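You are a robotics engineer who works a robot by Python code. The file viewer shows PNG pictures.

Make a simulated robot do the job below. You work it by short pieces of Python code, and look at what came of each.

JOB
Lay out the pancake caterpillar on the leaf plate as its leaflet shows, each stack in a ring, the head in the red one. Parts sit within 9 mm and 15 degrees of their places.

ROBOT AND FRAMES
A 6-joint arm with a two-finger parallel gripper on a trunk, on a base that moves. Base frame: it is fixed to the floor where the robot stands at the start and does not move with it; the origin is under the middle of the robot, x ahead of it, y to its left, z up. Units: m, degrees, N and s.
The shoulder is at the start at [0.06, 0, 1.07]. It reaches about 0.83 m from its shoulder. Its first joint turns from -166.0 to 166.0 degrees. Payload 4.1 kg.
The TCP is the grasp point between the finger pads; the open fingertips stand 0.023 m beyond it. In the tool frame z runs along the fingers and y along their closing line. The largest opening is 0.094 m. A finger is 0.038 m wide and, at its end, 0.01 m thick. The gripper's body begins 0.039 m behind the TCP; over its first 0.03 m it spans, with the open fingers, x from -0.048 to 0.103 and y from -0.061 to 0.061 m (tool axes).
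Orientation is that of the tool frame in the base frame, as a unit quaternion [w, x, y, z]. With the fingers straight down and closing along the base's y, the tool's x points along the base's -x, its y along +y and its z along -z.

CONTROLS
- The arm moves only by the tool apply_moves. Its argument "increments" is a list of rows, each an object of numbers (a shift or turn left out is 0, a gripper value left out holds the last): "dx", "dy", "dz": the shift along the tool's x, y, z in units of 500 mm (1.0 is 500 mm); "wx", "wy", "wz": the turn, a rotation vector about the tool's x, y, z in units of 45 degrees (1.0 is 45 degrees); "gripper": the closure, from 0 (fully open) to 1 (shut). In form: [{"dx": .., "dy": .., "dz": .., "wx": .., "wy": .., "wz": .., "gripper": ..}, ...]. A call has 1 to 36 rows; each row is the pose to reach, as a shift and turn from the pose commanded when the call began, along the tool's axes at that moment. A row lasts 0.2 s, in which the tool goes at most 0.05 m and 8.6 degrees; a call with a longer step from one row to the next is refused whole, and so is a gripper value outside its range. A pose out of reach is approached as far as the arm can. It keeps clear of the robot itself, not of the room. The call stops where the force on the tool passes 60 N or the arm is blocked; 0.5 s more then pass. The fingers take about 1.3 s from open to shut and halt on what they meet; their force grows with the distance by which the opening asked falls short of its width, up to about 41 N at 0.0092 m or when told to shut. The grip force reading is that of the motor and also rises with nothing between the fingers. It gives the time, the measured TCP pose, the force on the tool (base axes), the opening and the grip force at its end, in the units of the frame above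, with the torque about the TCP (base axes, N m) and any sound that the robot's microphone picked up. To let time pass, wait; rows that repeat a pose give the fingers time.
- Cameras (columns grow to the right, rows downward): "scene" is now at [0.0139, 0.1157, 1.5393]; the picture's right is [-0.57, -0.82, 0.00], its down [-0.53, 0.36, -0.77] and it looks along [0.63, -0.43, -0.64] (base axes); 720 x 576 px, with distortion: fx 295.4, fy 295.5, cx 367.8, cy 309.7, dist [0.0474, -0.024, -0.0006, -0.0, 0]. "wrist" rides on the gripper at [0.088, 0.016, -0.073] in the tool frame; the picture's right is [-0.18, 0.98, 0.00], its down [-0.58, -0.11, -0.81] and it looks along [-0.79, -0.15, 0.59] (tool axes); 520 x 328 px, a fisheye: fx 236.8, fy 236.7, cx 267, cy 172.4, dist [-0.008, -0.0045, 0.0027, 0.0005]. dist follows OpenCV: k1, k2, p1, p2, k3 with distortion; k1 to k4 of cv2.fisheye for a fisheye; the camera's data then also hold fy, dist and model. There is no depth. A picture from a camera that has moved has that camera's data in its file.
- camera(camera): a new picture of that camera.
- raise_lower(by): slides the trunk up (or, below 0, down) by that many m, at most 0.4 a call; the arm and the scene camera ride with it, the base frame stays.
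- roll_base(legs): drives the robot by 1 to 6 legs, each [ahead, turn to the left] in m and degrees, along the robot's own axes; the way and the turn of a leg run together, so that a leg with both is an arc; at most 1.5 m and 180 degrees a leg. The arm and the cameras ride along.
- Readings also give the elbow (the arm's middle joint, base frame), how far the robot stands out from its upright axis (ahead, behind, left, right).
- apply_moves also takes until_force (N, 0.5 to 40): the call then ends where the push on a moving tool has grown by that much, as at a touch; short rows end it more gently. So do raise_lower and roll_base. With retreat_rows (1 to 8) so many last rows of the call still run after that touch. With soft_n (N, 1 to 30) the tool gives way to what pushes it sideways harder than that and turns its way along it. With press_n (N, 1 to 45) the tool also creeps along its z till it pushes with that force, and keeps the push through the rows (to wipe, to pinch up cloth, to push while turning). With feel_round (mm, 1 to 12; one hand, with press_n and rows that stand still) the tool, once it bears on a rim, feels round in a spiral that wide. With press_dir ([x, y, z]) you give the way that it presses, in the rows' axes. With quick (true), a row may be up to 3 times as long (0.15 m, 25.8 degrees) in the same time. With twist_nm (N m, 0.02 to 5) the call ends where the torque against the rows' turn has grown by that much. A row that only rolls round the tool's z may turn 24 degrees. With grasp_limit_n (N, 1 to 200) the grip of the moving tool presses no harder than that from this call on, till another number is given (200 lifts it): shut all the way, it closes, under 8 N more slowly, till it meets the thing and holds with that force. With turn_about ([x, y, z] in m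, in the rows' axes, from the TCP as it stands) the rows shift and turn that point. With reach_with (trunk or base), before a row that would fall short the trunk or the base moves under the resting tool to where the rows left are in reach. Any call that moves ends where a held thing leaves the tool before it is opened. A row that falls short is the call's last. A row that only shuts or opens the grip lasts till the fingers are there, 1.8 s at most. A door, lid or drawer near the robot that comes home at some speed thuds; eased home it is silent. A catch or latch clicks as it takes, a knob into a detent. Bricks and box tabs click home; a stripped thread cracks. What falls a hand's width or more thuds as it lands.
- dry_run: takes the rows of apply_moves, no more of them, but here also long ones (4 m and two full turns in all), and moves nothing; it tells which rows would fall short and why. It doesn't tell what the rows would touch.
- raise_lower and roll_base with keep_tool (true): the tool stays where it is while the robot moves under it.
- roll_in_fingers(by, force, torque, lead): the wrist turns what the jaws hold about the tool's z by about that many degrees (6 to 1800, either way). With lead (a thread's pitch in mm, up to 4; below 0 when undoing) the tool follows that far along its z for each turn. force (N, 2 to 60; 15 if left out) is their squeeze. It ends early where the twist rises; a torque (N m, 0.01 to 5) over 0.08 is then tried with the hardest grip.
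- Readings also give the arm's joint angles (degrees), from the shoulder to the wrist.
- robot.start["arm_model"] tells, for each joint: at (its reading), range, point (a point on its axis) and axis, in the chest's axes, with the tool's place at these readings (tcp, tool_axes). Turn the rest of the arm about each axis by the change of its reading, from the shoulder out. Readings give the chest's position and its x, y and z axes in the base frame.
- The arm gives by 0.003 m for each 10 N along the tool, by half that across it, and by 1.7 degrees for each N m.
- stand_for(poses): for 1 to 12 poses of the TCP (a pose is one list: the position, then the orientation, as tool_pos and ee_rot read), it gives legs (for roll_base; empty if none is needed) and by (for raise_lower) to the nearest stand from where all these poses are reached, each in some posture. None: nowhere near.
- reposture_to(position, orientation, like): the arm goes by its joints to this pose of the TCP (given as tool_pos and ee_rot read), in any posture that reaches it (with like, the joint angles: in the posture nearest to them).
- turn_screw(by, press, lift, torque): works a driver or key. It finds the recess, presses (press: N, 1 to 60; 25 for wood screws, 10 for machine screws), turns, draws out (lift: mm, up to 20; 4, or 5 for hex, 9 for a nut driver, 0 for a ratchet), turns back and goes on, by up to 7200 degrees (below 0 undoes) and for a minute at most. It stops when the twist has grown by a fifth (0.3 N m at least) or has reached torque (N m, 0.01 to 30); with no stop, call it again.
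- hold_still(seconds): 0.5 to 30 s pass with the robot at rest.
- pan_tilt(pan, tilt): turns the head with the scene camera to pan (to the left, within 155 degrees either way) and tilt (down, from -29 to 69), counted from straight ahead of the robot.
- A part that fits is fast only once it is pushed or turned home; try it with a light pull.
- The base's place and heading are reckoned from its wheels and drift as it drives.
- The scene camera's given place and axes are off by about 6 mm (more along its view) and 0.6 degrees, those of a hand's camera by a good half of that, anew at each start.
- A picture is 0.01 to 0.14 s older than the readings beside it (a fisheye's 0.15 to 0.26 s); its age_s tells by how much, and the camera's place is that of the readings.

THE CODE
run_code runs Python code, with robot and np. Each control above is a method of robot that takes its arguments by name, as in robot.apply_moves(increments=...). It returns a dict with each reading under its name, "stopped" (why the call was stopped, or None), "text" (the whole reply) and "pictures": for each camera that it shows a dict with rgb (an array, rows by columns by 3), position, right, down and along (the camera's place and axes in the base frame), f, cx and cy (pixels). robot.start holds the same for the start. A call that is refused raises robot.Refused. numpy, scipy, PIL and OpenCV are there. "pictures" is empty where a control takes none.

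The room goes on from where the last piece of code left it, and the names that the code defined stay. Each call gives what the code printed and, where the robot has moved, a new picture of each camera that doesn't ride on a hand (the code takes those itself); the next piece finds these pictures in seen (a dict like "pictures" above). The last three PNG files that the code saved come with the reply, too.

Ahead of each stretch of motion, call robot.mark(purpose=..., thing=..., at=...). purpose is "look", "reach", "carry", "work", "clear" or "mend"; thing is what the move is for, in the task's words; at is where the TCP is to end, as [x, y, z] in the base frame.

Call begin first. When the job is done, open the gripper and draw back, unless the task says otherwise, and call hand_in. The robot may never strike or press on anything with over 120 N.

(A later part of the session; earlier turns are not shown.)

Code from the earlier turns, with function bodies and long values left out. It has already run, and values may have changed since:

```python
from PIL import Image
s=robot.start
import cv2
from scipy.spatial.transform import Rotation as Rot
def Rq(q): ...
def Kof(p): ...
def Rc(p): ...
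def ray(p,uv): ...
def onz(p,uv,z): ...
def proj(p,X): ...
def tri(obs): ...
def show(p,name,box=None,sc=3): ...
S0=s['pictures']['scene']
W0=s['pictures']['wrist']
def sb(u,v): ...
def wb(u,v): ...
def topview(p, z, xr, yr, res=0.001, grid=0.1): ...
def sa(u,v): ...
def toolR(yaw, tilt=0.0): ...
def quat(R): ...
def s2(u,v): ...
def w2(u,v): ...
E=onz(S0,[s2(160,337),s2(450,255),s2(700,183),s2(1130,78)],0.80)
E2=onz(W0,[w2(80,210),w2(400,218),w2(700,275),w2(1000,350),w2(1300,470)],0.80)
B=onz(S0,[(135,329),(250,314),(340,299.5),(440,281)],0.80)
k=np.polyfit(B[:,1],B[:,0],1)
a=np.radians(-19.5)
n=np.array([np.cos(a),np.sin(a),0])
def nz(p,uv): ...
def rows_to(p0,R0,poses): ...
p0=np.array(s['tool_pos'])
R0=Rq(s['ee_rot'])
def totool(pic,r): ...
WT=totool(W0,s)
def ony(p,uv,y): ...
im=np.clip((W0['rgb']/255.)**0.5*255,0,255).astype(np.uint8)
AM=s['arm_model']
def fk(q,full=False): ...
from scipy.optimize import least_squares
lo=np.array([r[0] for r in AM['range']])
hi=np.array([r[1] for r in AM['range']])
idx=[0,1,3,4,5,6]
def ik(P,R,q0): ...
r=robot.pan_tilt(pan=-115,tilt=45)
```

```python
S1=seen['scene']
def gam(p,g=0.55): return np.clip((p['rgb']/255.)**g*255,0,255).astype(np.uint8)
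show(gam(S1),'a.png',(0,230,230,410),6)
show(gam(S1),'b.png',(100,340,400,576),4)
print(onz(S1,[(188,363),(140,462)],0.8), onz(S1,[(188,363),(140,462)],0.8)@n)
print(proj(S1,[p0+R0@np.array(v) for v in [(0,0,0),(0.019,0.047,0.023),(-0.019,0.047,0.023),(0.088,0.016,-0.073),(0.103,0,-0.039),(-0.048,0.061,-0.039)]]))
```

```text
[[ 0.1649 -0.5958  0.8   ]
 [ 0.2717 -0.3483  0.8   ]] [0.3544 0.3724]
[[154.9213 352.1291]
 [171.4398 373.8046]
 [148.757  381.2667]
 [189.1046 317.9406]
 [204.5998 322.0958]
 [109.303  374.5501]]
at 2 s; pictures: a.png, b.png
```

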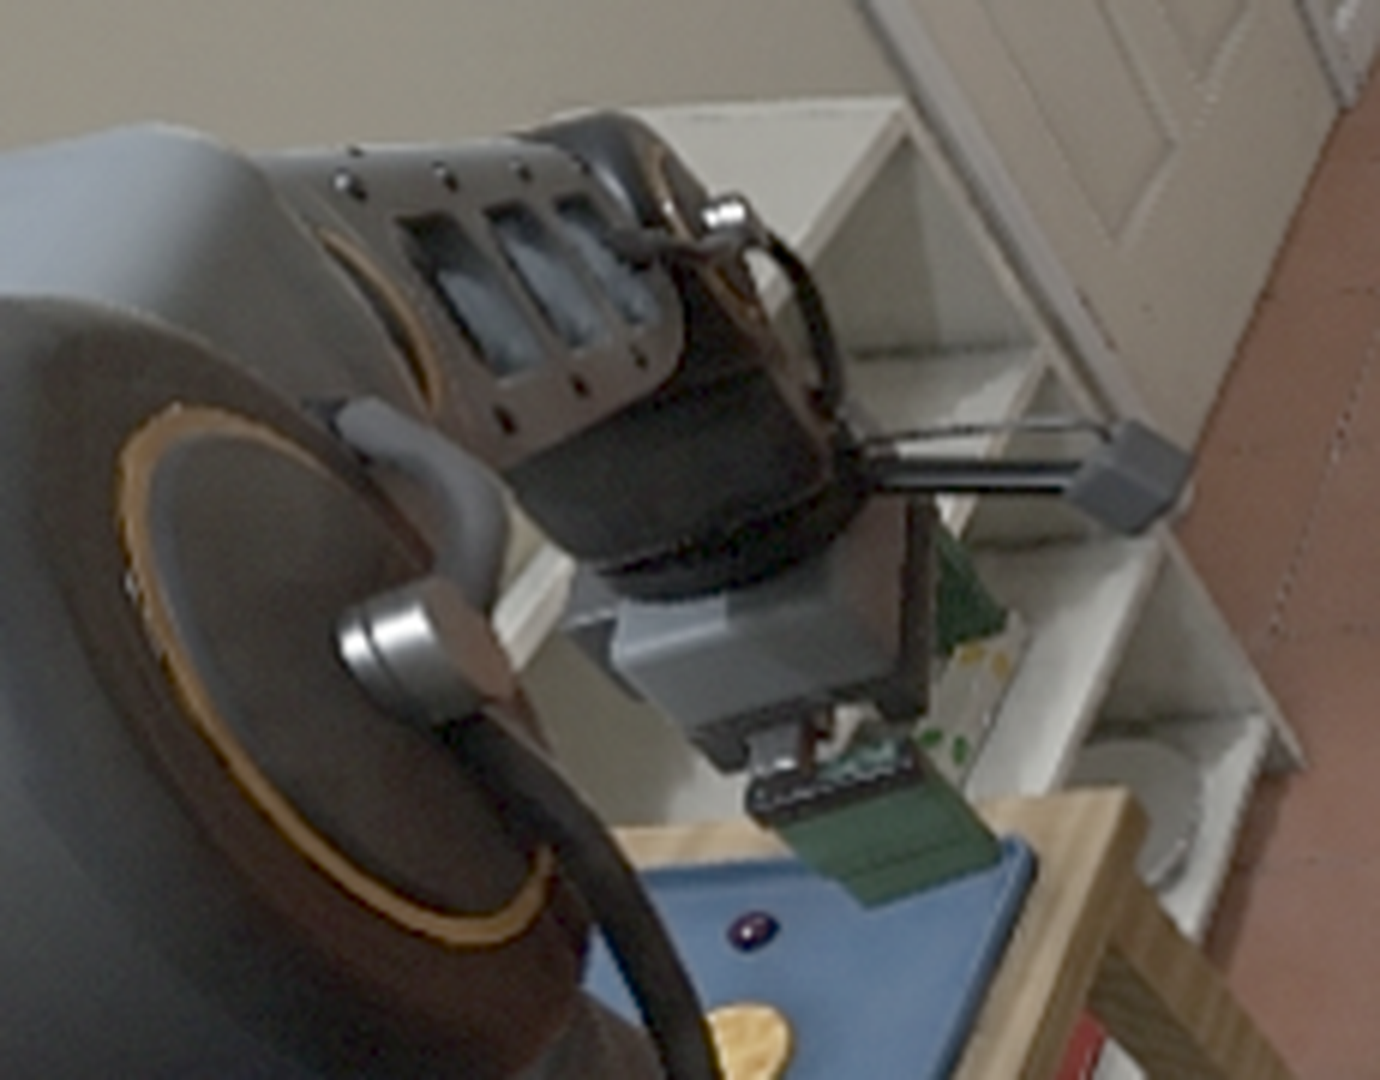

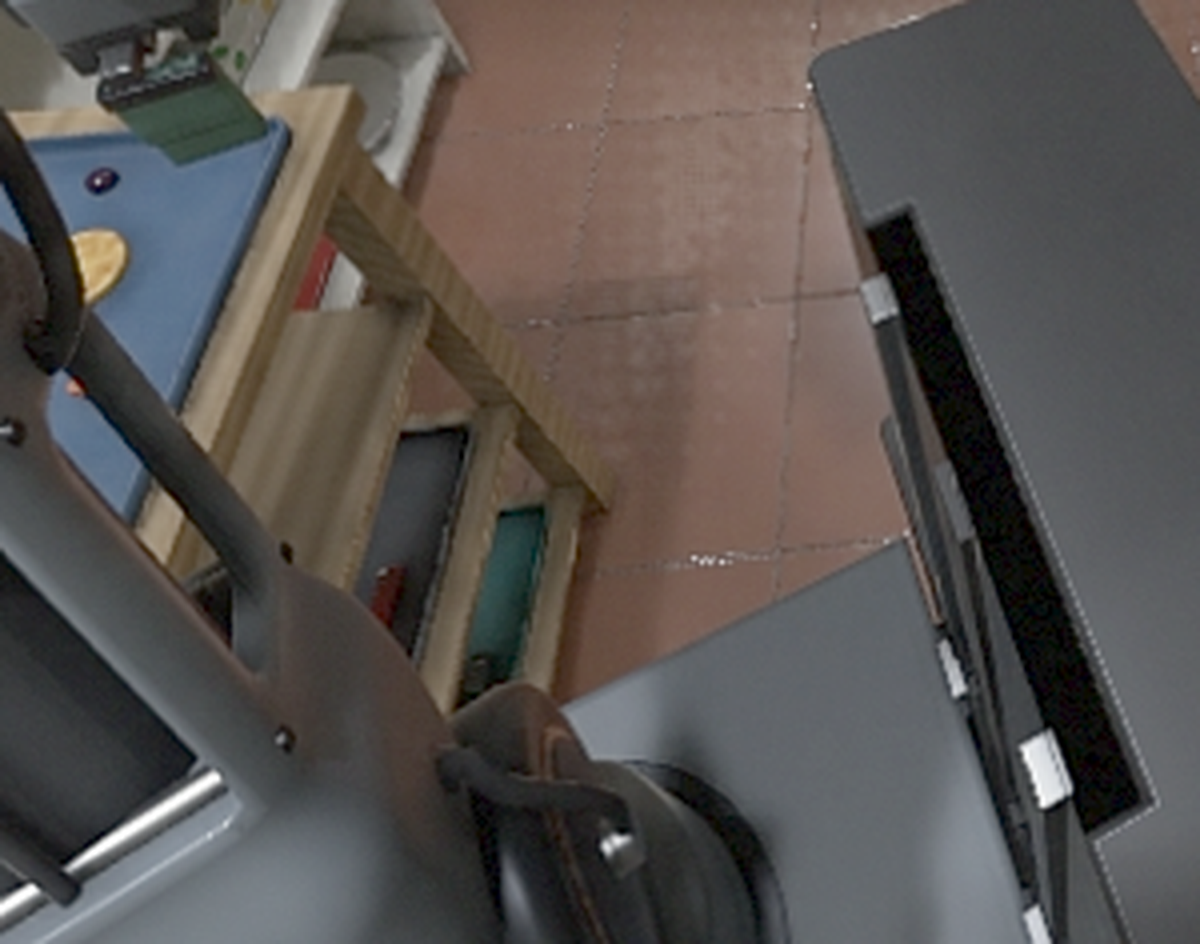

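```python
def s3(u,v): return np.array([100+u/4-.5,340+v/4-.5])
F=onz(S1,[s3(607,512)],0.0);print('foot',F,F@n)
for z in (0.76,0.78,0.8,0.82):
    c=onz(S1,[s3(355,88)],z);print(z,c,c@n)
print('platform',onz(S1,[s3(560,708),s3(905,537)],0.9),onz(S0,[s2(410,790),s2(970,345)],0.9))
W1=robot.camera(camera='wrist')['pictures']['wrist']
show(gam(W1,0.5),'a.png',(300,0,520,140),6)
for z in (0.1,0.2,0.3,0.9): print(z,onz(W1,[(400,1),(415,3),(428,1)],z))
for P,t in [((0.75,0.1),0),((0.7,0.2),0),((0.65,0.3),0),((0.6,0.4),0),((0.5,0.55),0),((0.3,-0.7),0),((0.5,-0.6),0),((0.55,-0.65),0),((0.6,-0.5),0),((0.64,-0.3),0),((0.68,-0.25),0),((0.7,-0.3),0),((0.2,-0.85),0),((0.5,-0.75),0)]:
    yaw=np.degrees(np.arctan2(P[1],P[0]-0.06))
    r=robot.stand_for(poses=[[P[0],P[1],0.825]+quat(toolR(yaw,t))])
    print(P,t,r['legs'],r['by'])
```

```text
foot [[ 0.2023 -0.5745  0.    ]] [0.3825]
0.76 [[ 0.1783 -0.639   0.76  ]] [0.3814]
0.78 [[ 0.1712 -0.6201  0.78  ]] [0.3684]
0.8 [[ 0.1641 -0.6013  0.8   ]] [0.3554]
0.82 [[ 0.157  -0.5824  0.82  ]] [0.3424]
platform [[ 0.0584 -0.1126  0.9   ]
 [-0.1005 -0.1118  0.9   ]] [[ 0.185   0.1881  0.9   ]
 [ 0.1867 -0.0689  0.9   ]]
0.1 [[0.2821 0.1544 0.1   ]
 [0.2841 0.2353 0.1   ]
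 [0.2646 0.308  0.1   ]]
0.2 [[0.2589 0.1012 0.2   ]
 [0.2607 0.1743 0.2   ]
 [0.2431 0.2399 0.2   ]]
0.3 [[0.2357 0.048  0.3   ]
 [0.2373 0.1133 0.3   ]
 [0.2215 0.1718 0.3   ]]
0.9 [[ 0.0963 -0.271   0.9   ]
 [ 0.0968 -0.253   0.9   ]
 [ 0.0924 -0.2368  0.9   ]]
(0.75, 0.1) 0 None None
(0.7, 0.2) 0 [[0.075, 0.0], [0.0, -15.0]] 0.0
(0.65, 0.3) 0 [[0.075, 0.0], [0.0, -15.0]] 0.0
(0.6, 0.4) 0 None None
(0.5, 0.55) 0 None None
(0.3, -0.7) 0 [[0.0, 76.0], [-0.3092, 0.0], [0.0, -76.0]] 0.0
(0.5, -0.6) 0 [[0.0, 80.5], [-0.4562, 0.0], [0.0, -95.5]] 0.0
(0.55, -0.65) 0 [[0.0, -85.2], [0.9031, 0.0], [0.0, 70.2]] 0.0
(0.6, -0.5) 0 [[0.0, -90.0], [0.225, 0.0], [0.0, 75.0]] 0.0
(0.64, -0.3) 0 [[0.075, 0.0], [0.0, -15.0]] 0.0
(0.68, -0.25) 0 [[0.075, 0.0], [0.0, -15.0]] 0.0
(0.7, -0.3) 0 None None
(0.2, -0.85) 0 [[0.0, 71.6], [-0.4743, 0.0], [0.0, -71.6]] 0.0
(0.5, -0.75) 0 [[0.0, 84.3], [-0.7537, 0.0], [0.0, -69.3]] 0.0
at 2 s; pictures: scene, a.png
```

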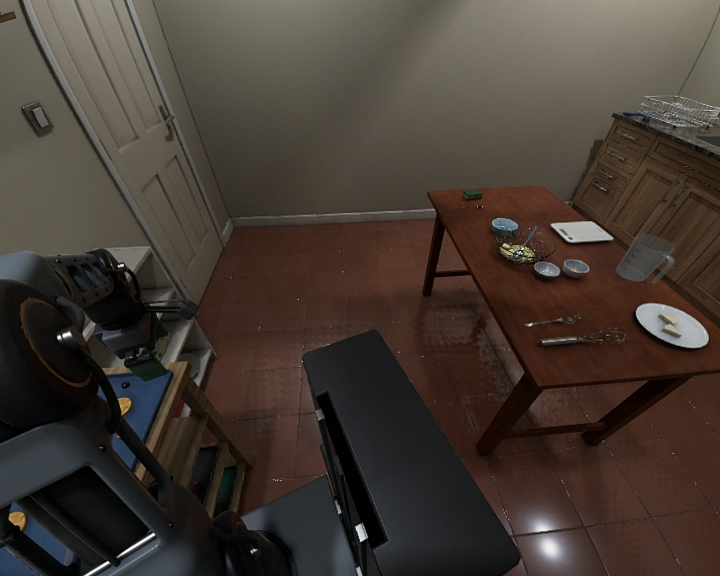

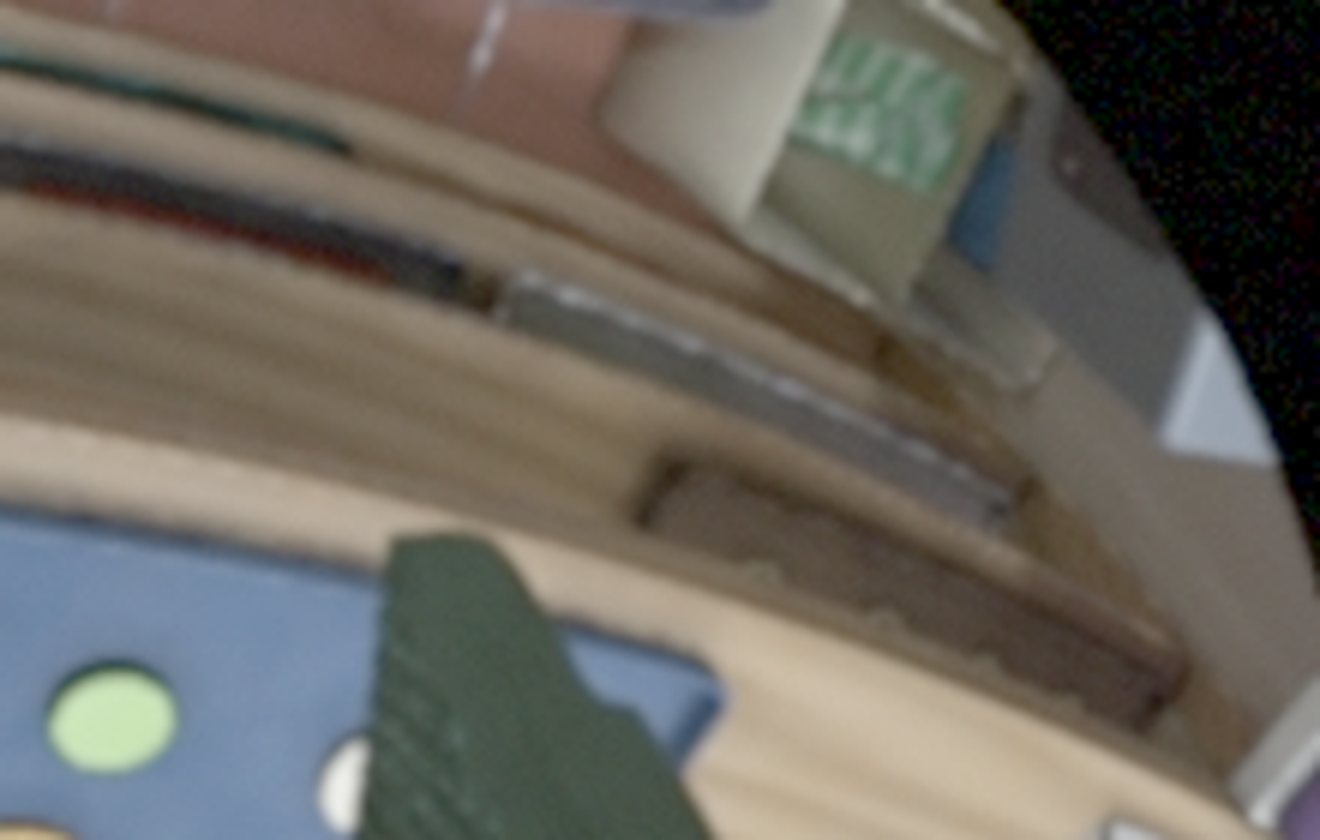

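```python
a=np.radians(-19.2); n=np.array([np.cos(a),np.sin(a),0]); tt=np.array([-np.sin(a),np.cos(a),0])
def nt(X): X=np.atleast_2d(X); return np.c_[X@n,X@tt,X[:,2]]
def B_(n_,t_,z=0.): return n*n_+tt*t_+np.array([0,0,z])
def w3(u,v): return np.array([300+u/6-.5,v/6-.5])
print('box foot',nt(onz(W1,[w3(600,110),w3(635,20)],0)))
X,e=tri([(W1,w3(745,222)),(S0,s2(445,648))]);print('box top corner',nt(X),e)
print('cart corner',nt(onz(S0,[s2(172,343),s2(125,790)],0.8)))
for z in (0.72,0.78): print('dining',onz(S1,[(540,387),(428,191),(719,373)],z))
print('dining feet',onz(S1,[(481,455),(425,295)],0))
for z in (0.08,0.12,0.16): print('low shelf',z,nt(onz(S1,[s3(586,490),s3(553,680)],z))[:,0],nt(onz(S0,[s2(600,588)],z))[:,0],nt(onz(W1,[w3(200,35),w3(500,150)],z))[:,0])
```

```text
box foot [[0.3078 0.3303 0.    ]
 [0.2167 0.3284 0.    ]]
box top corner [[0.3205 0.3364 0.2425]] [array([-0.3,  2.5]), array([0.9, 3.9])]
cart corner [[0.3446 0.3725 0.8   ]
 [0.1654 0.3717 0.8   ]]
dining [[-0.7731 -0.1225  0.72  ]
 [-1.2411 -1.4532  0.72  ]
 [-1.3208  0.0783  0.72  ]]
dining [[-0.723  -0.1068  0.78  ]
 [-1.1564 -1.3391  0.78  ]
 [-1.2302  0.079   0.78  ]]
dining feet [[-0.8198 -0.1581  0.    ]
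 [-1.2102 -1.2557  0.    ]]
low shelf 0.08 [0.3816 0.38  ] [0.384] [0.3501 0.3639]
low shelf 0.12 [0.3678 0.3662] [0.3728] [0.3432 0.3565]
low shelf 0.16 [0.354  0.3524] [0.3616] [0.3363 0.3491]
at 2 s; pictures: none, as the robot has not moved
```

```python
robot.mark(purpose="reach",thing="stand at the table, between leaf plate and tray",at=[0.03,-0.565,0.98])
robot.pan_tilt(pan=8,tilt=48)
r=robot.roll_base(legs=[[-0.2,0],[0,-41],[0.25,21.8]])
print(r['text'])
S2=robot.camera(camera='scene')['pictures']['scene']
print(nt(np.array(r['chest position'])))
```

```text
time: 9.3
tool_pos: [-0.0023, -0.5513, 1.0576]
ee_rot: [-0.001, 0.168, 0.986, 0.001]
wrist_force: [0.4, 0.7, -0.6]
moment: [-0.02, -0.02, 0.05]
finger_gap: 0.094
grasp_force: 0.0
joint angles: [80.3, 12.7, 0.0, 106.4, -0.1, 60.9, -80.3]
elbow: [0.05, -0.2434, 1.3679]
trunk travel left (down, up): [-0.5, 0.09]
robot x, y, heading: [0.0112, -0.1208, -19.5]
stands out: [0.255, 0.261, 0.288, 0.471]
chest position: [0.0109, -0.1208, 1.0695]
chest axes: [[0.9436, -0.3312, 0.0009], [0.3312, 0.9436, 0.0001], [-0.0008, 0.0002, 1.0]]
head pan, tilt: [8.0, 48.0]
[[ 0.05   -0.1105  1.0695]]
at 9 s; pictures: scene
```

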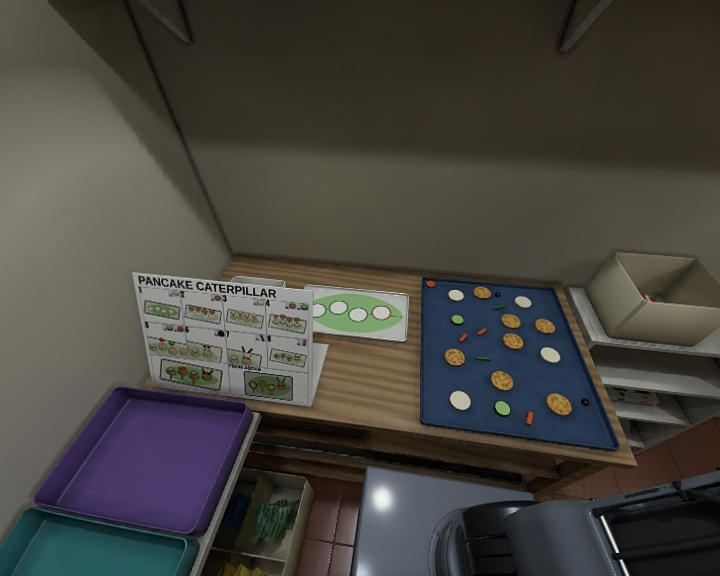

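```python
Image.fromarray(topview(S2,0.8,(0.0,1.2),(-0.9,0.7),0.0012)).save('a.png')
show(gam(S2,0.7),'b.png',(240,400,640,540),3.4)
print(nt(onz(S2,[(265,414),(400,430),(500,444),(630,464)],0.8)))
print(nt(onz(S2,[(233,254),(400,265),(562,282)],0.8)))
for a_,b_ in [(sb(744,483),(455,356.5)),(sb(824,647),(460,400)),(sb(544,221),(431,283.5)),(sb(368,401),(381.5,313)),(sa(1193,95),(313,290.5)),(sa(63,288),(133,273))]:
    X,e=tri([(S0,a_),(S2,np.array(b_))]);print(nt(X),e)
```

```text
[[ 0.34    0.3627  0.8   ]
 [ 0.346   0.0262  0.8   ]
 [ 0.3475 -0.2057  0.8   ]
 [ 0.3449 -0.4826  0.8   ]]
[[ 0.9423  0.7236  0.8   ]
 [ 0.9675  0.0658  0.8   ]
 [ 0.9479 -0.5098  0.8   ]]
[[ 0.5345 -0.1025  0.8604]] [array([-0.,  0.]), array([0., 0.])]
[[ 0.4127 -0.1071  0.8604]] [array([-0.3, -0. ]), array([0.3, 0.1])]
[[ 0.8062 -0.0396  0.8662]] [array([0.2, 0.1]), array([-0.2, -0.2])]
[[0.6556 0.1069 0.8671]] [array([0.3, 0.2]), array([-0.3, -0.2])]
[[0.4963 0.2408 1.0953]] [array([0., 0.]), array([-0., -0.])]
[[0.4993 0.6449 1.0919]] [array([0.7, 0.5]), array([-0.5, -0.5])]
at 9 s; pictures: a.png, b.png
```

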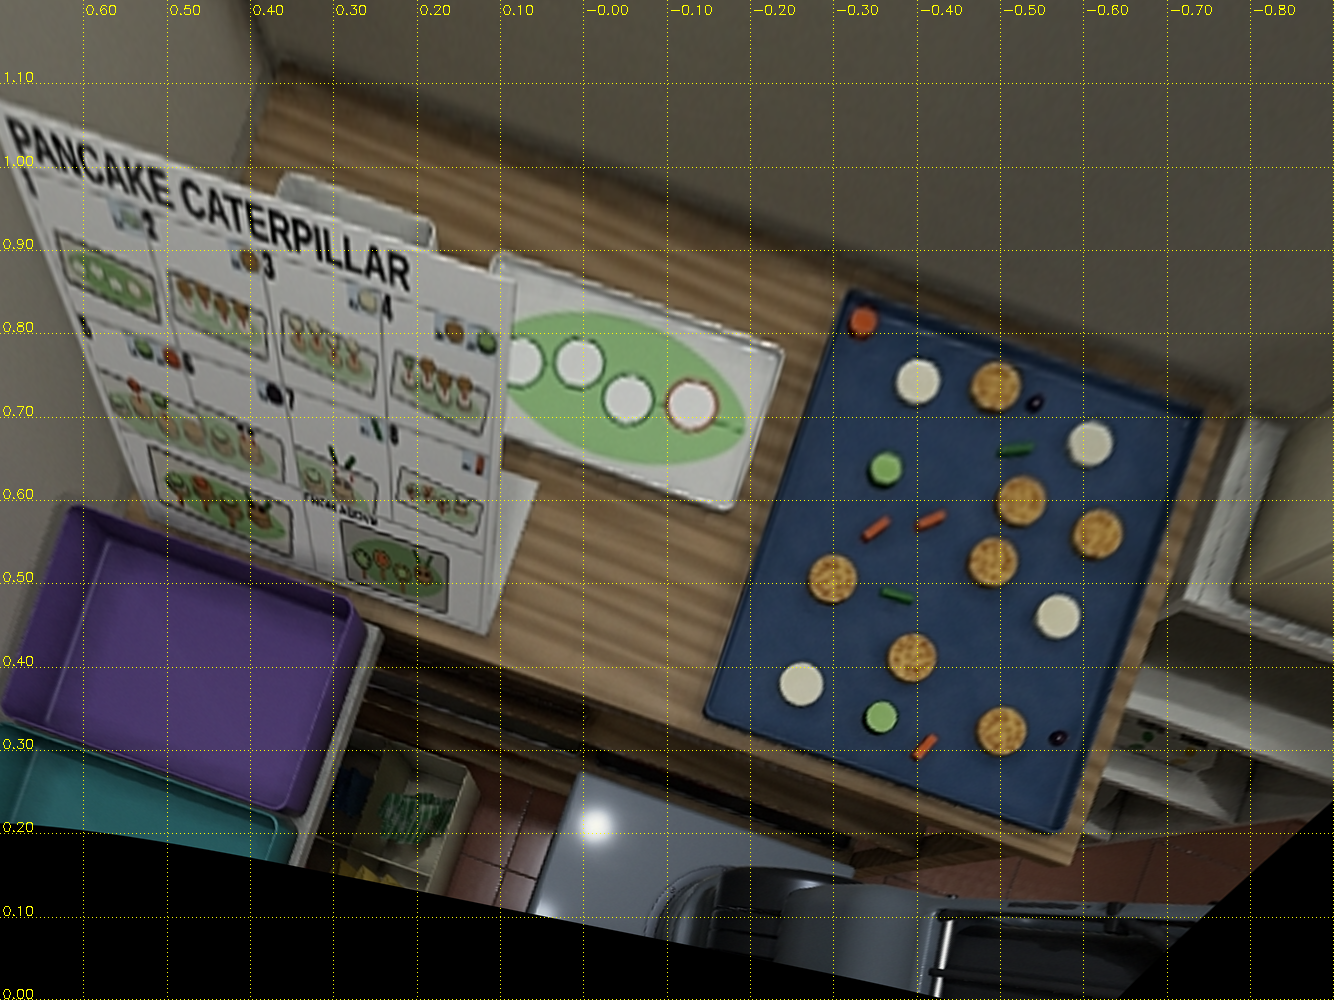

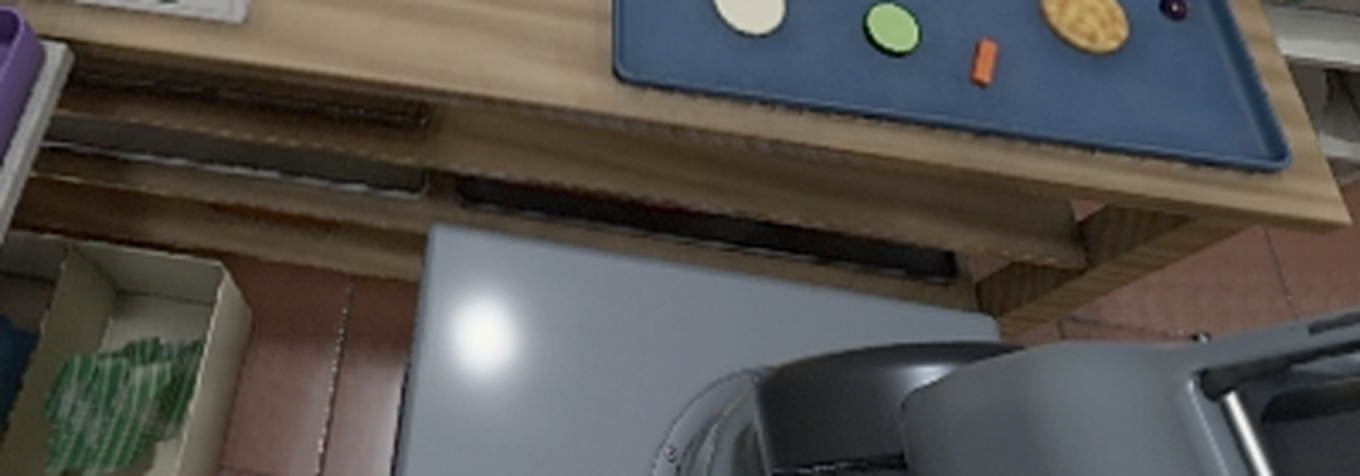

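```python
r=robot.roll_base(legs=[[0.035,0]])
print(r['stopped'],nt(np.array(r['chest position'])))
r=robot.raise_lower(by=-0.07)
print(r['text'])
S3=robot.camera(camera='scene')['pictures']['scene']
show(gam(S3,0.8),'a.png',(90,240,330,420),6)
```

```text
None [[ 0.087  -0.1108  1.0712]]
time: 11.9
tool_pos: [0.0309, -0.5632, 0.9887]
ee_rot: [-0.001, 0.169, 0.986, 0.001]
wrist_force: [-0.3, 0.4, -0.4]
moment: [0.03, -0.03, 0.05]
finger_gap: 0.094
grasp_force: 0.1
joint angles: [80.3, 12.6, 0.0, 106.4, 0.0, 60.9, -80.3]
elbow: [0.0831, -0.2548, 1.2976]
trunk travel left (down, up): [-0.43, 0.16]
robot x, y, heading: [0.0443, -0.1346, -19.6]
stands out: [0.261, 0.263, 0.288, 0.471]
chest position: [0.0442, -0.134, 0.9999]
chest axes: [[0.9433, -0.332, 0.0], [0.332, 0.9433, 0.0001], [-0.0001, -0.0001, 1.0]]
head pan, tilt: [8.0, 48.0]
at 12 s; pictures: scene, a.png
```

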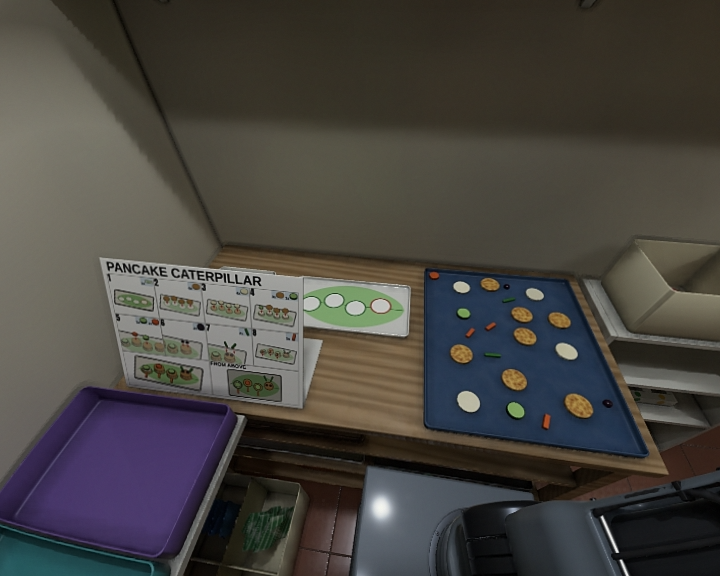

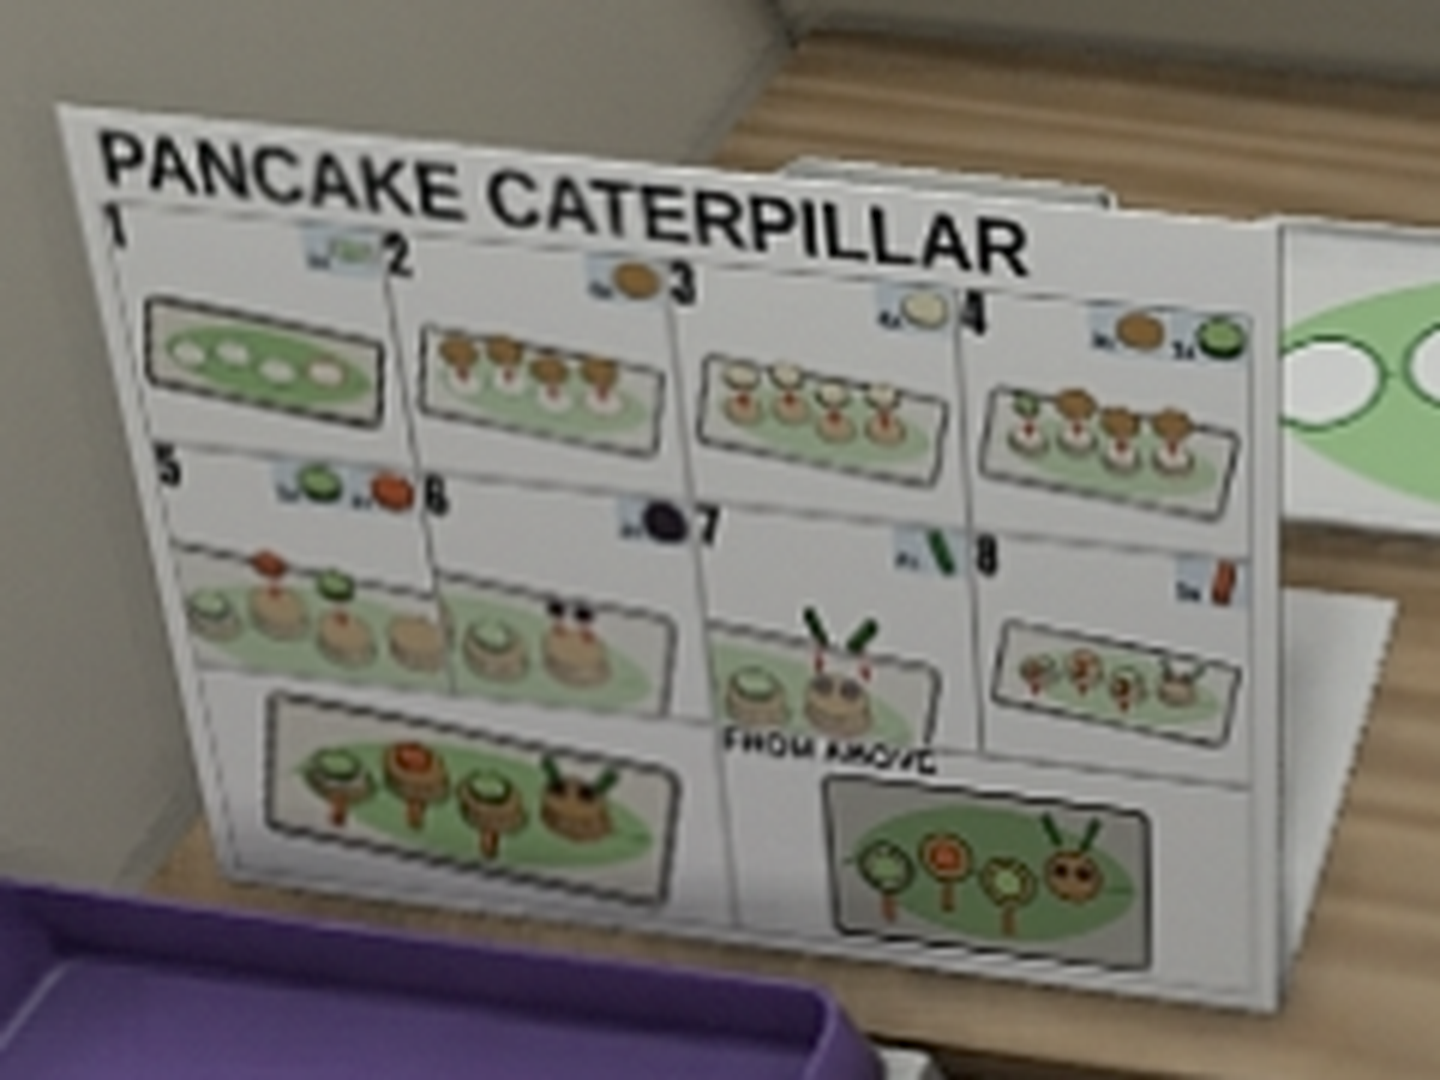

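```python
from scipy.interpolate import PchipInterpolator
HA=-19.2
ST=dict(p=np.array(r['tool_pos']),R=Rq(r['ee_rot']),r=r,g=0.0)
CH=np.array(r['chest position']);CR=np.array(r['chest axes']).T
if CR[1,0]>0: CR=CR.T
print(CR, CH+CR@fk(r['joint angles'])[0], r['tool_pos'])
W3=robot.camera(camera='wrist')['pictures']['wrist']
def ori(h,tilt=0.,side=0.):
    # heading in table frame; tilt forward; side>0: fingers point to the left
    return Rot.from_euler('z',h+HA,degrees=True).as_matrix()@Rot.from_euler('x',side,degrees=True).as_matrix()@toolR(0,tilt)
def unori(R):
    M=Rot.from_euler('z',-HA,degrees=True).as_matrix()@R@np.diag([-1.,1,-1])
    h,s_,t_=Rot.from_matrix(M).as_euler('ZXY',degrees=True); return np.array([h,-t_,s_])
def path(wps,vmax=0.042,wmax=7.5,nmin=2,g=None,gspan=(0,1)):
    # wps: list of (n,t,z,h,tilt,side) TCP; starts from commanded pose
    w0=np.r_[nt(ST['p'])[0],unori(ST['R'])]
    W=np.array([w0]+[list(w) for w in wps],float)
    d=np.maximum(np.linalg.norm(np.diff(W[:,:3],axis=0),axis=1)/vmax,np.linalg.norm(np.diff(W[:,3:],axis=0),axis=1)/wmax)+1e-6
    u=np.r_[0,np.cumsum(np.sqrt(d)*0.5+d*0.5)]
    f=PchipInterpolator(u,W)
    uu=np.linspace(0,u[-1],600);X=f(uu)
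    Rs=Rot.from_matrix([ori(*x[3:]) for x in X])
    dd=np.maximum(np.linalg.norm(np.diff(X[:,:3],axis=0),axis=1)/vmax,np.degrees((Rs[:-1].inv()*Rs[1:]).magnitude())/wmax)+1e-9
    L=np.r_[0,np.cumsum(dd)]
    N=max(nmin,int(np.ceil(L[-1]+2)))
    v=np.minimum(1,np.minimum(np.arange(1,N+1),np.arange(N,0,-1))/3.);sv=np.cumsum(v)/v.sum()*L[-1]
    X=f(np.interp(sv,L,uu));X[-1]=W[-1]
    out=[]
    for i,x in enumerate(X):
        gg=None
        if g is not None:
            gg=g if (i+1)/N>=gspan[0] else ST['g']
        out.append((B_(*x[:3]),ori(*x[3:]),gg))
    return out
LEAF=np.array([[0.368+0.149*a_,t_,0.80+0.275*a_] for a_ in np.linspace(0,1,15) for t_ in np.linspace(0.245,0.45,12)]+[[0.56-0.1*a_,0.245,0.80+0.17*a_] for a_ in np.linspace(0,1,8)])
def segd(P,A,B):
    v=B-A;s_=np.clip((P-A)@v/(v@v),0,1);return np.linalg.norm(P-(A+s_[:,None]*v),axis=1).min()
def check(ps,q=None,verbose=True):
    q=np.array(ST['r']['joint angles']) if q is None else q
    ch=np.array(ST['r']['chest position']);out=[]
    for P,R,*_ in ps:
        q,e=ik(CR.T@(P-ch),CR.T@R,q);_,_,pts=fk(q,True);pts=nt(pts@CR.T+ch)
        fa=min(segd(LEAF,pts[3],pts[4]),segd(LEAF,pts[4],pts[5]))
        tl=segd(LEAF,pts[5],nt(P)[0]);cam=nt(P+R@np.array([0.09,0.016,-0.075]))[0]
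        out.append(np.r_[q[idx],e,fa,tl,np.linalg.norm(LEAF-cam,axis=1).min(),cam[2]])
    out=np.array(out)
    if verbose: print('rows',len(ps),'qmin',out[:,:6].min(0).round(),'qmax',out[:,:6].max(0).round(),'err %.2f'%out[:,6].max(),'leaflet: forearm %.3f tool %.3f cam %.3f; cam z %.3f'%tuple(out[:,7:].min(0)))
    return q
def go(ps,**kw):
    rows=rows_to(ST['p'],ST['R'],ps)
    r=robot.apply_moves(increments=rows,**kw);ST['r']=r
    for p_ in ps:
        if len(p_)>2 and p_[2] is not None: ST['g']=p_[2]
    if r['stopped'] or 'short' in r['text']:
        print('STOP',r['stopped'],r['text'].split('time:')[0]);ST['p']=np.array(r['tool_pos']);ST['R']=Rq(r['ee_rot'])
    else: ST['p'],ST['R']=ps[-1][0],ps[-1][1]
    m=np.array(r['tool_pos'])
    print('t',r['time'],'at',nt(m)[0],unori(Rq(r['ee_rot'])).round(1),'dev mm',(nt(m-ST['p'])[0]*1000).round(1),'F',r['wrist_force'],'gap',r['finger_gap'],r['grasp_force'],'chest z',r['chest position'][2])
    return r
def dry(ps): print(robot.dry_run(increments=rows_to(ST['p'],ST['R'],ps))['text'])
print(unori(ST['R']),unori(ori(20,30,10)),nt(ori(0,0,20)[:,2]))
ps=path([(0.42,-0.36,1.0,5,0,0),(0.45,-0.08,1.0,10,0,0),(0.37,0.17,0.98,12,10,0),(0.36,0.335,0.945,12,30,0)])
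check(ps);dry(ps)
print(nt(ps[-1][0]+ps[-1][1]@np.array([0.088,0.016,-0.073])))
X,e=tri([(S0,sa(960,795)),(S3,np.array([90+825/6,240+990/6]))]);print(nt(X))
```

```text
[[ 0.9433  0.332  -0.0001]
 [-0.332   0.9433 -0.0001]
 [ 0.      0.0001  1.    ]] [ 0.0309 -0.5639  0.988 ] [0.0309, -0.5632, 0.9887]
[-0.252  -0.1323  0.0936] [20. 30. 10.] [[ 0.      0.342  -0.9397]]
rows 26 qmin [-74.  -8. 104. -39.  44. -79.] qmax [ 78.  23. 129.  -0.  61.  88.] err 0.00 leaflet: forearm 0.206 tool 0.077 cam 0.188; cam z 0.965
every row is in reach
[[0.2464 0.3272 0.9642]]
[[0.3222 0.374  0.8944]]
at 12 s; pictures: scene
```

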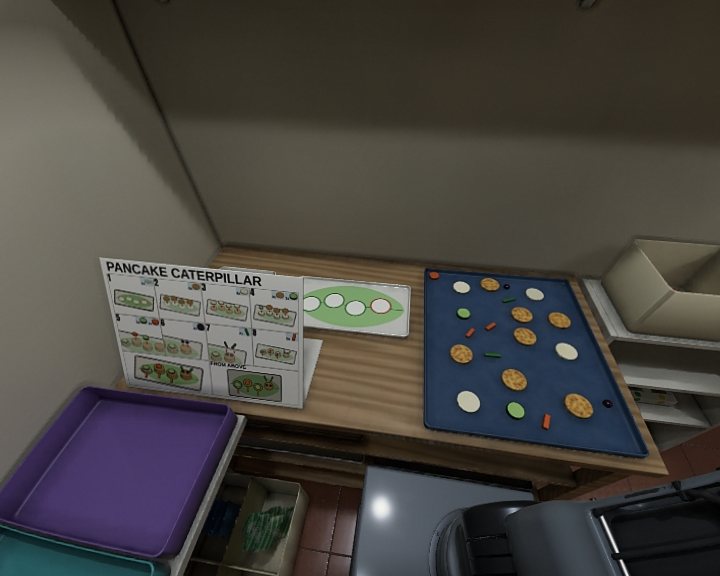

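```python
show(W3,'a.png',sc=2.5)
# blob centres in the scene picture
def blobs(p,z=0.807,xr=(0.36,0.92),yr=(-0.5,0.0),res=0.0005):
    im=tv(p,z,xr,yr,res)
    return im
def tv(p,z,nr,tr,res=0.0005,grid=None,g=1.0):
    ns=np.arange(nr[1],nr[0],-res); ts=np.arange(tr[1],tr[0],-res)
    T,N=np.meshgrid(ts,ns); P=N.reshape(-1,1)*n+T.reshape(-1,1)*tt+np.array([0,0,z])
    uv=proj(p,P).astype(np.float32).reshape(N.shape+(2,))
    im=cv2.remap(gam(p,g),uv[...,0],uv[...,1],cv2.INTER_CUBIC)
    if grid:
        for x in np.arange(np.ceil(nr[0]/grid)*grid,nr[1],grid):
            r_=int(round((nr[1]-x)/res)); im[min(r_,im.shape[0]-1),::5]=(255,255,0); cv2.putText(im,'%.2f'%x,(2,r_-2),0,0.45,(255,255,0),1)
        for y in np.arange(np.ceil(tr[0]/grid)*grid,tr[1],grid):
            c=int(round((tr[1]-y)/res)); im[::5,min(c,im.shape[1]-1)]=(255,255,0); cv2.putText(im,'%.2f'%y,(c+2,14),0,0.45,(255,255,0),1)
    return im
Image.fromarray(np.hstack([tv(S3,0.807,(0.33,0.97),(-0.52,0.02),0.0008,0.05),tv(W3,0.807,(0.33,0.97),(-0.52,0.02),0.0008,0.05)])).save('b.png')
```

```text
at 12 s; pictures: a.png, b.png
```

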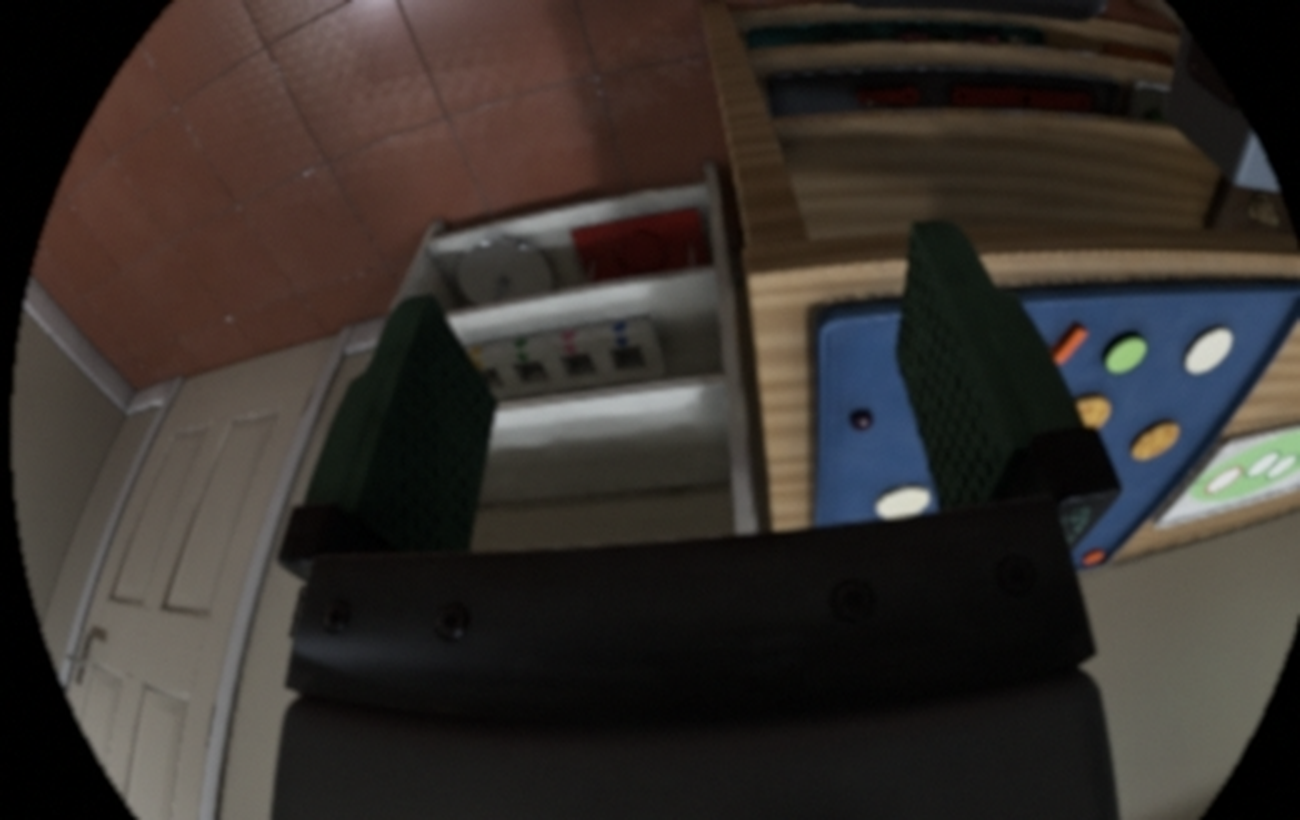

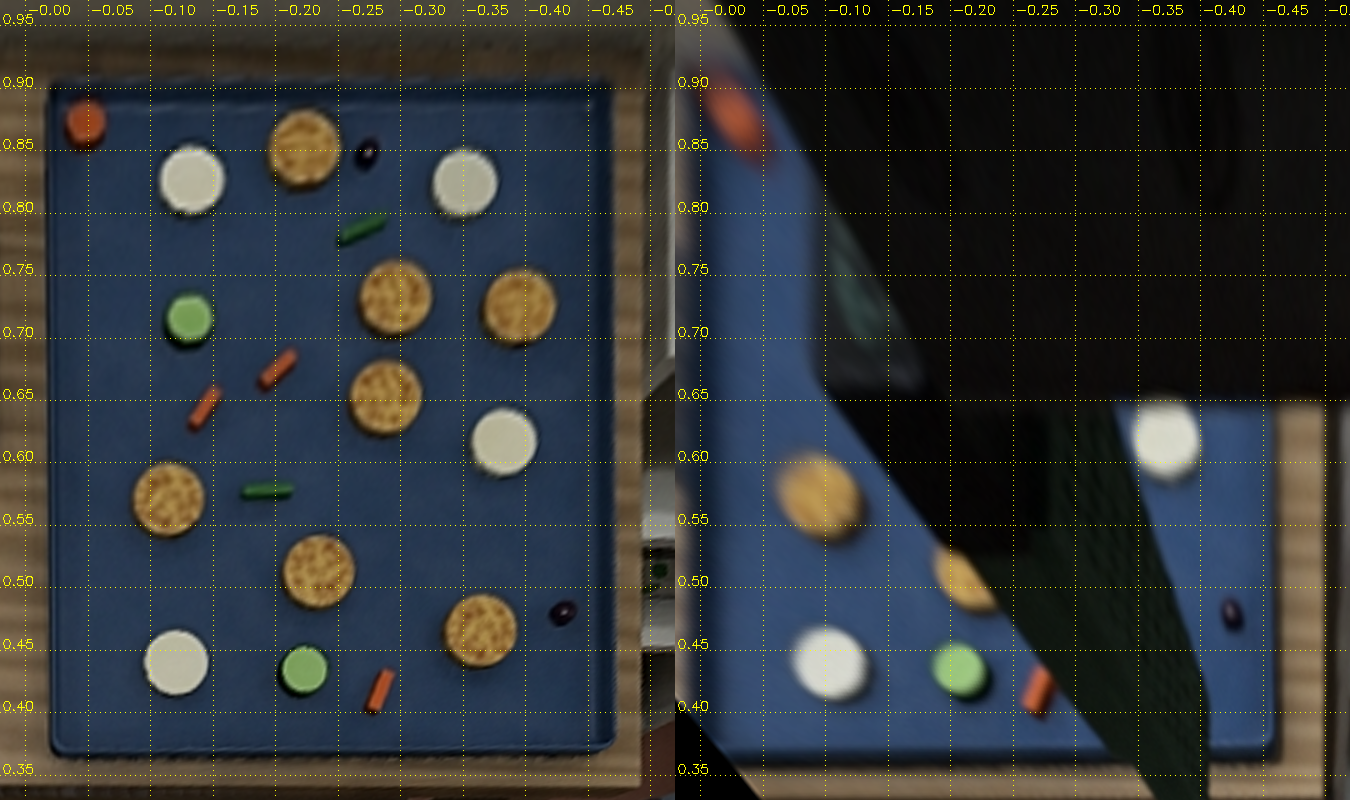

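```python
robot.mark(purpose="look",thing="leaflet",at=[float(v) for v in ps[-1][0]])
r=go(ps)
def wpic():
    rr=robot.camera(camera='wrist');p=rr['pictures']['wrist']
    if 'tool_pos' not in rr: rr=ST['r']
    p['tp']=np.array(rr['tool_pos']);p['tR']=Rq(rr['ee_rot']);return p
WL=wpic()
show(gam(WL,0.8)[::-1,::-1],'a.png',sc=2.7)
print(r['text'])
```

```text
t 17.6 at [0.36   0.3355 0.9433] [11.9 30.1 -0.3] dev mm [-0.   0.5 -1.7] F [1.0, -0.3, 0.6] gap 0.094 0.1 chest z 0.9999
time: 17.6
tool_pos: [0.4503, 0.1985, 0.9433]
ee_rot: [0.259, 0.061, 0.964, -0.019]
wrist_force: [1.0, -0.3, 0.6]
moment: [0.0, 0.0, -0.04]
finger_gap: 0.094
grasp_force: 0.1
joint angles: [-73.7, 23.6, 0.0, 103.9, -39.2, 44.6, 88.2]
elbow: [0.1944, -0.0231, 1.2693]
joints allow a turn about the tool's z of: [80.0, -260.0]
trunk travel left (down, up): [-0.43, 0.16]
robot x, y, heading: [0.0443, -0.1345, -19.6]
stands out: [0.311, 0.263, 0.511, 0.268]
chest position: [0.0443, -0.1338, 0.9999]
chest axes: [[0.9433, -0.3319, 0.0], [0.3319, 0.9433, 0.0], [0.0, 0.0, 1.0]]
head pan, tilt: [8.0, 48.0]
at 18 s; pictures: scene, a.png
```

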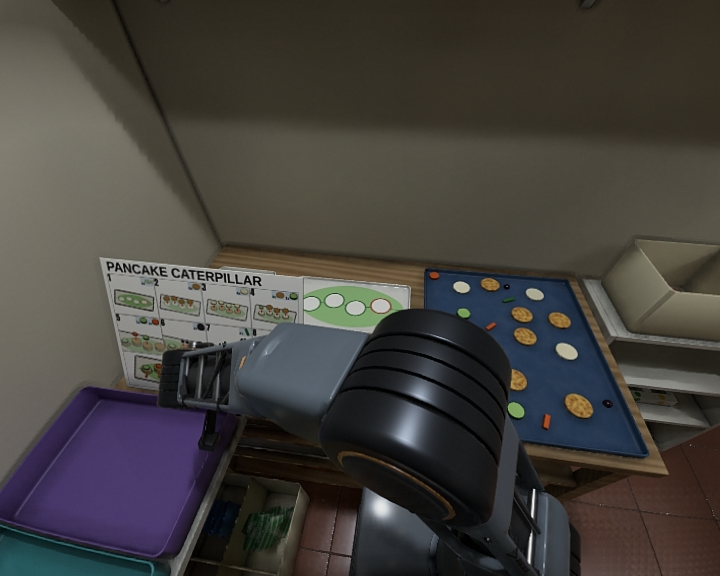

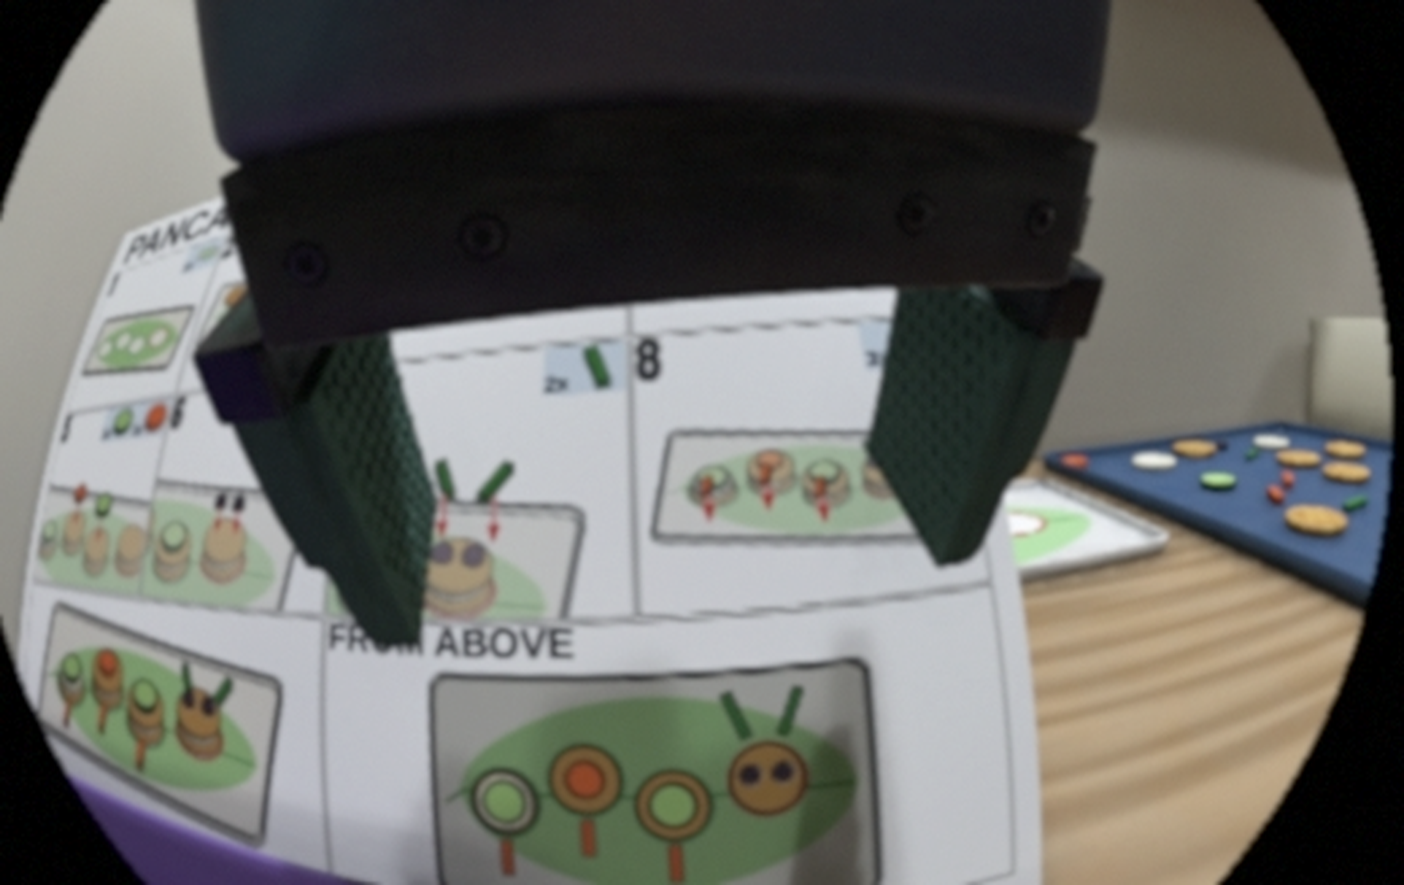

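```python
def leafview(p,slope=61.,ur=(0.25,0.42),vr=(0.0,0.13),res=0.00013,yaw=0.,n0=0.368):
    us=np.arange(ur[1],ur[0],-res);vs=np.arange(vr[1],vr[0],-res);U,V=np.meshgrid(us,vs)
    Rz=Rot.from_euler('z',yaw,degrees=True).as_matrix()
    up=Rz@(n*np.cos(np.radians(slope))+np.array([0,0,np.sin(np.radians(slope))]))
    P=B_(n0,0.33,0.80)+(U.reshape(-1,1)-0.33)*(Rz@tt)+V.reshape(-1,1)*up
    uv=proj(p,P).astype(np.float32).reshape(U.shape+(2,))
    return cv2.remap(p['rgb'],uv[...,0],uv[...,1],cv2.INTER_CUBIC)
ims=[WL['rgb'].astype(float)]+[robot.camera(camera='wrist')['pictures']['wrist']['rgb'].astype(float) for _ in range(3)]
WLa=dict(WL);WLa['rgb']=np.mean(ims,0).astype(np.uint8)
L1=leafview(WLa);Image.fromarray(L1).save('a.png')
Image.fromarray(leafview(WLa,ur=(0.23,0.68),vr=(0,0.22),res=0.00032)).save('b.png')
Image.fromarray(tv(S3,0.803,(0.58,0.86),(0.0,0.40),0.0003,0.05)).save('c.png')
```

```text
at 18 s; pictures: a.png, b.png, c.png
```

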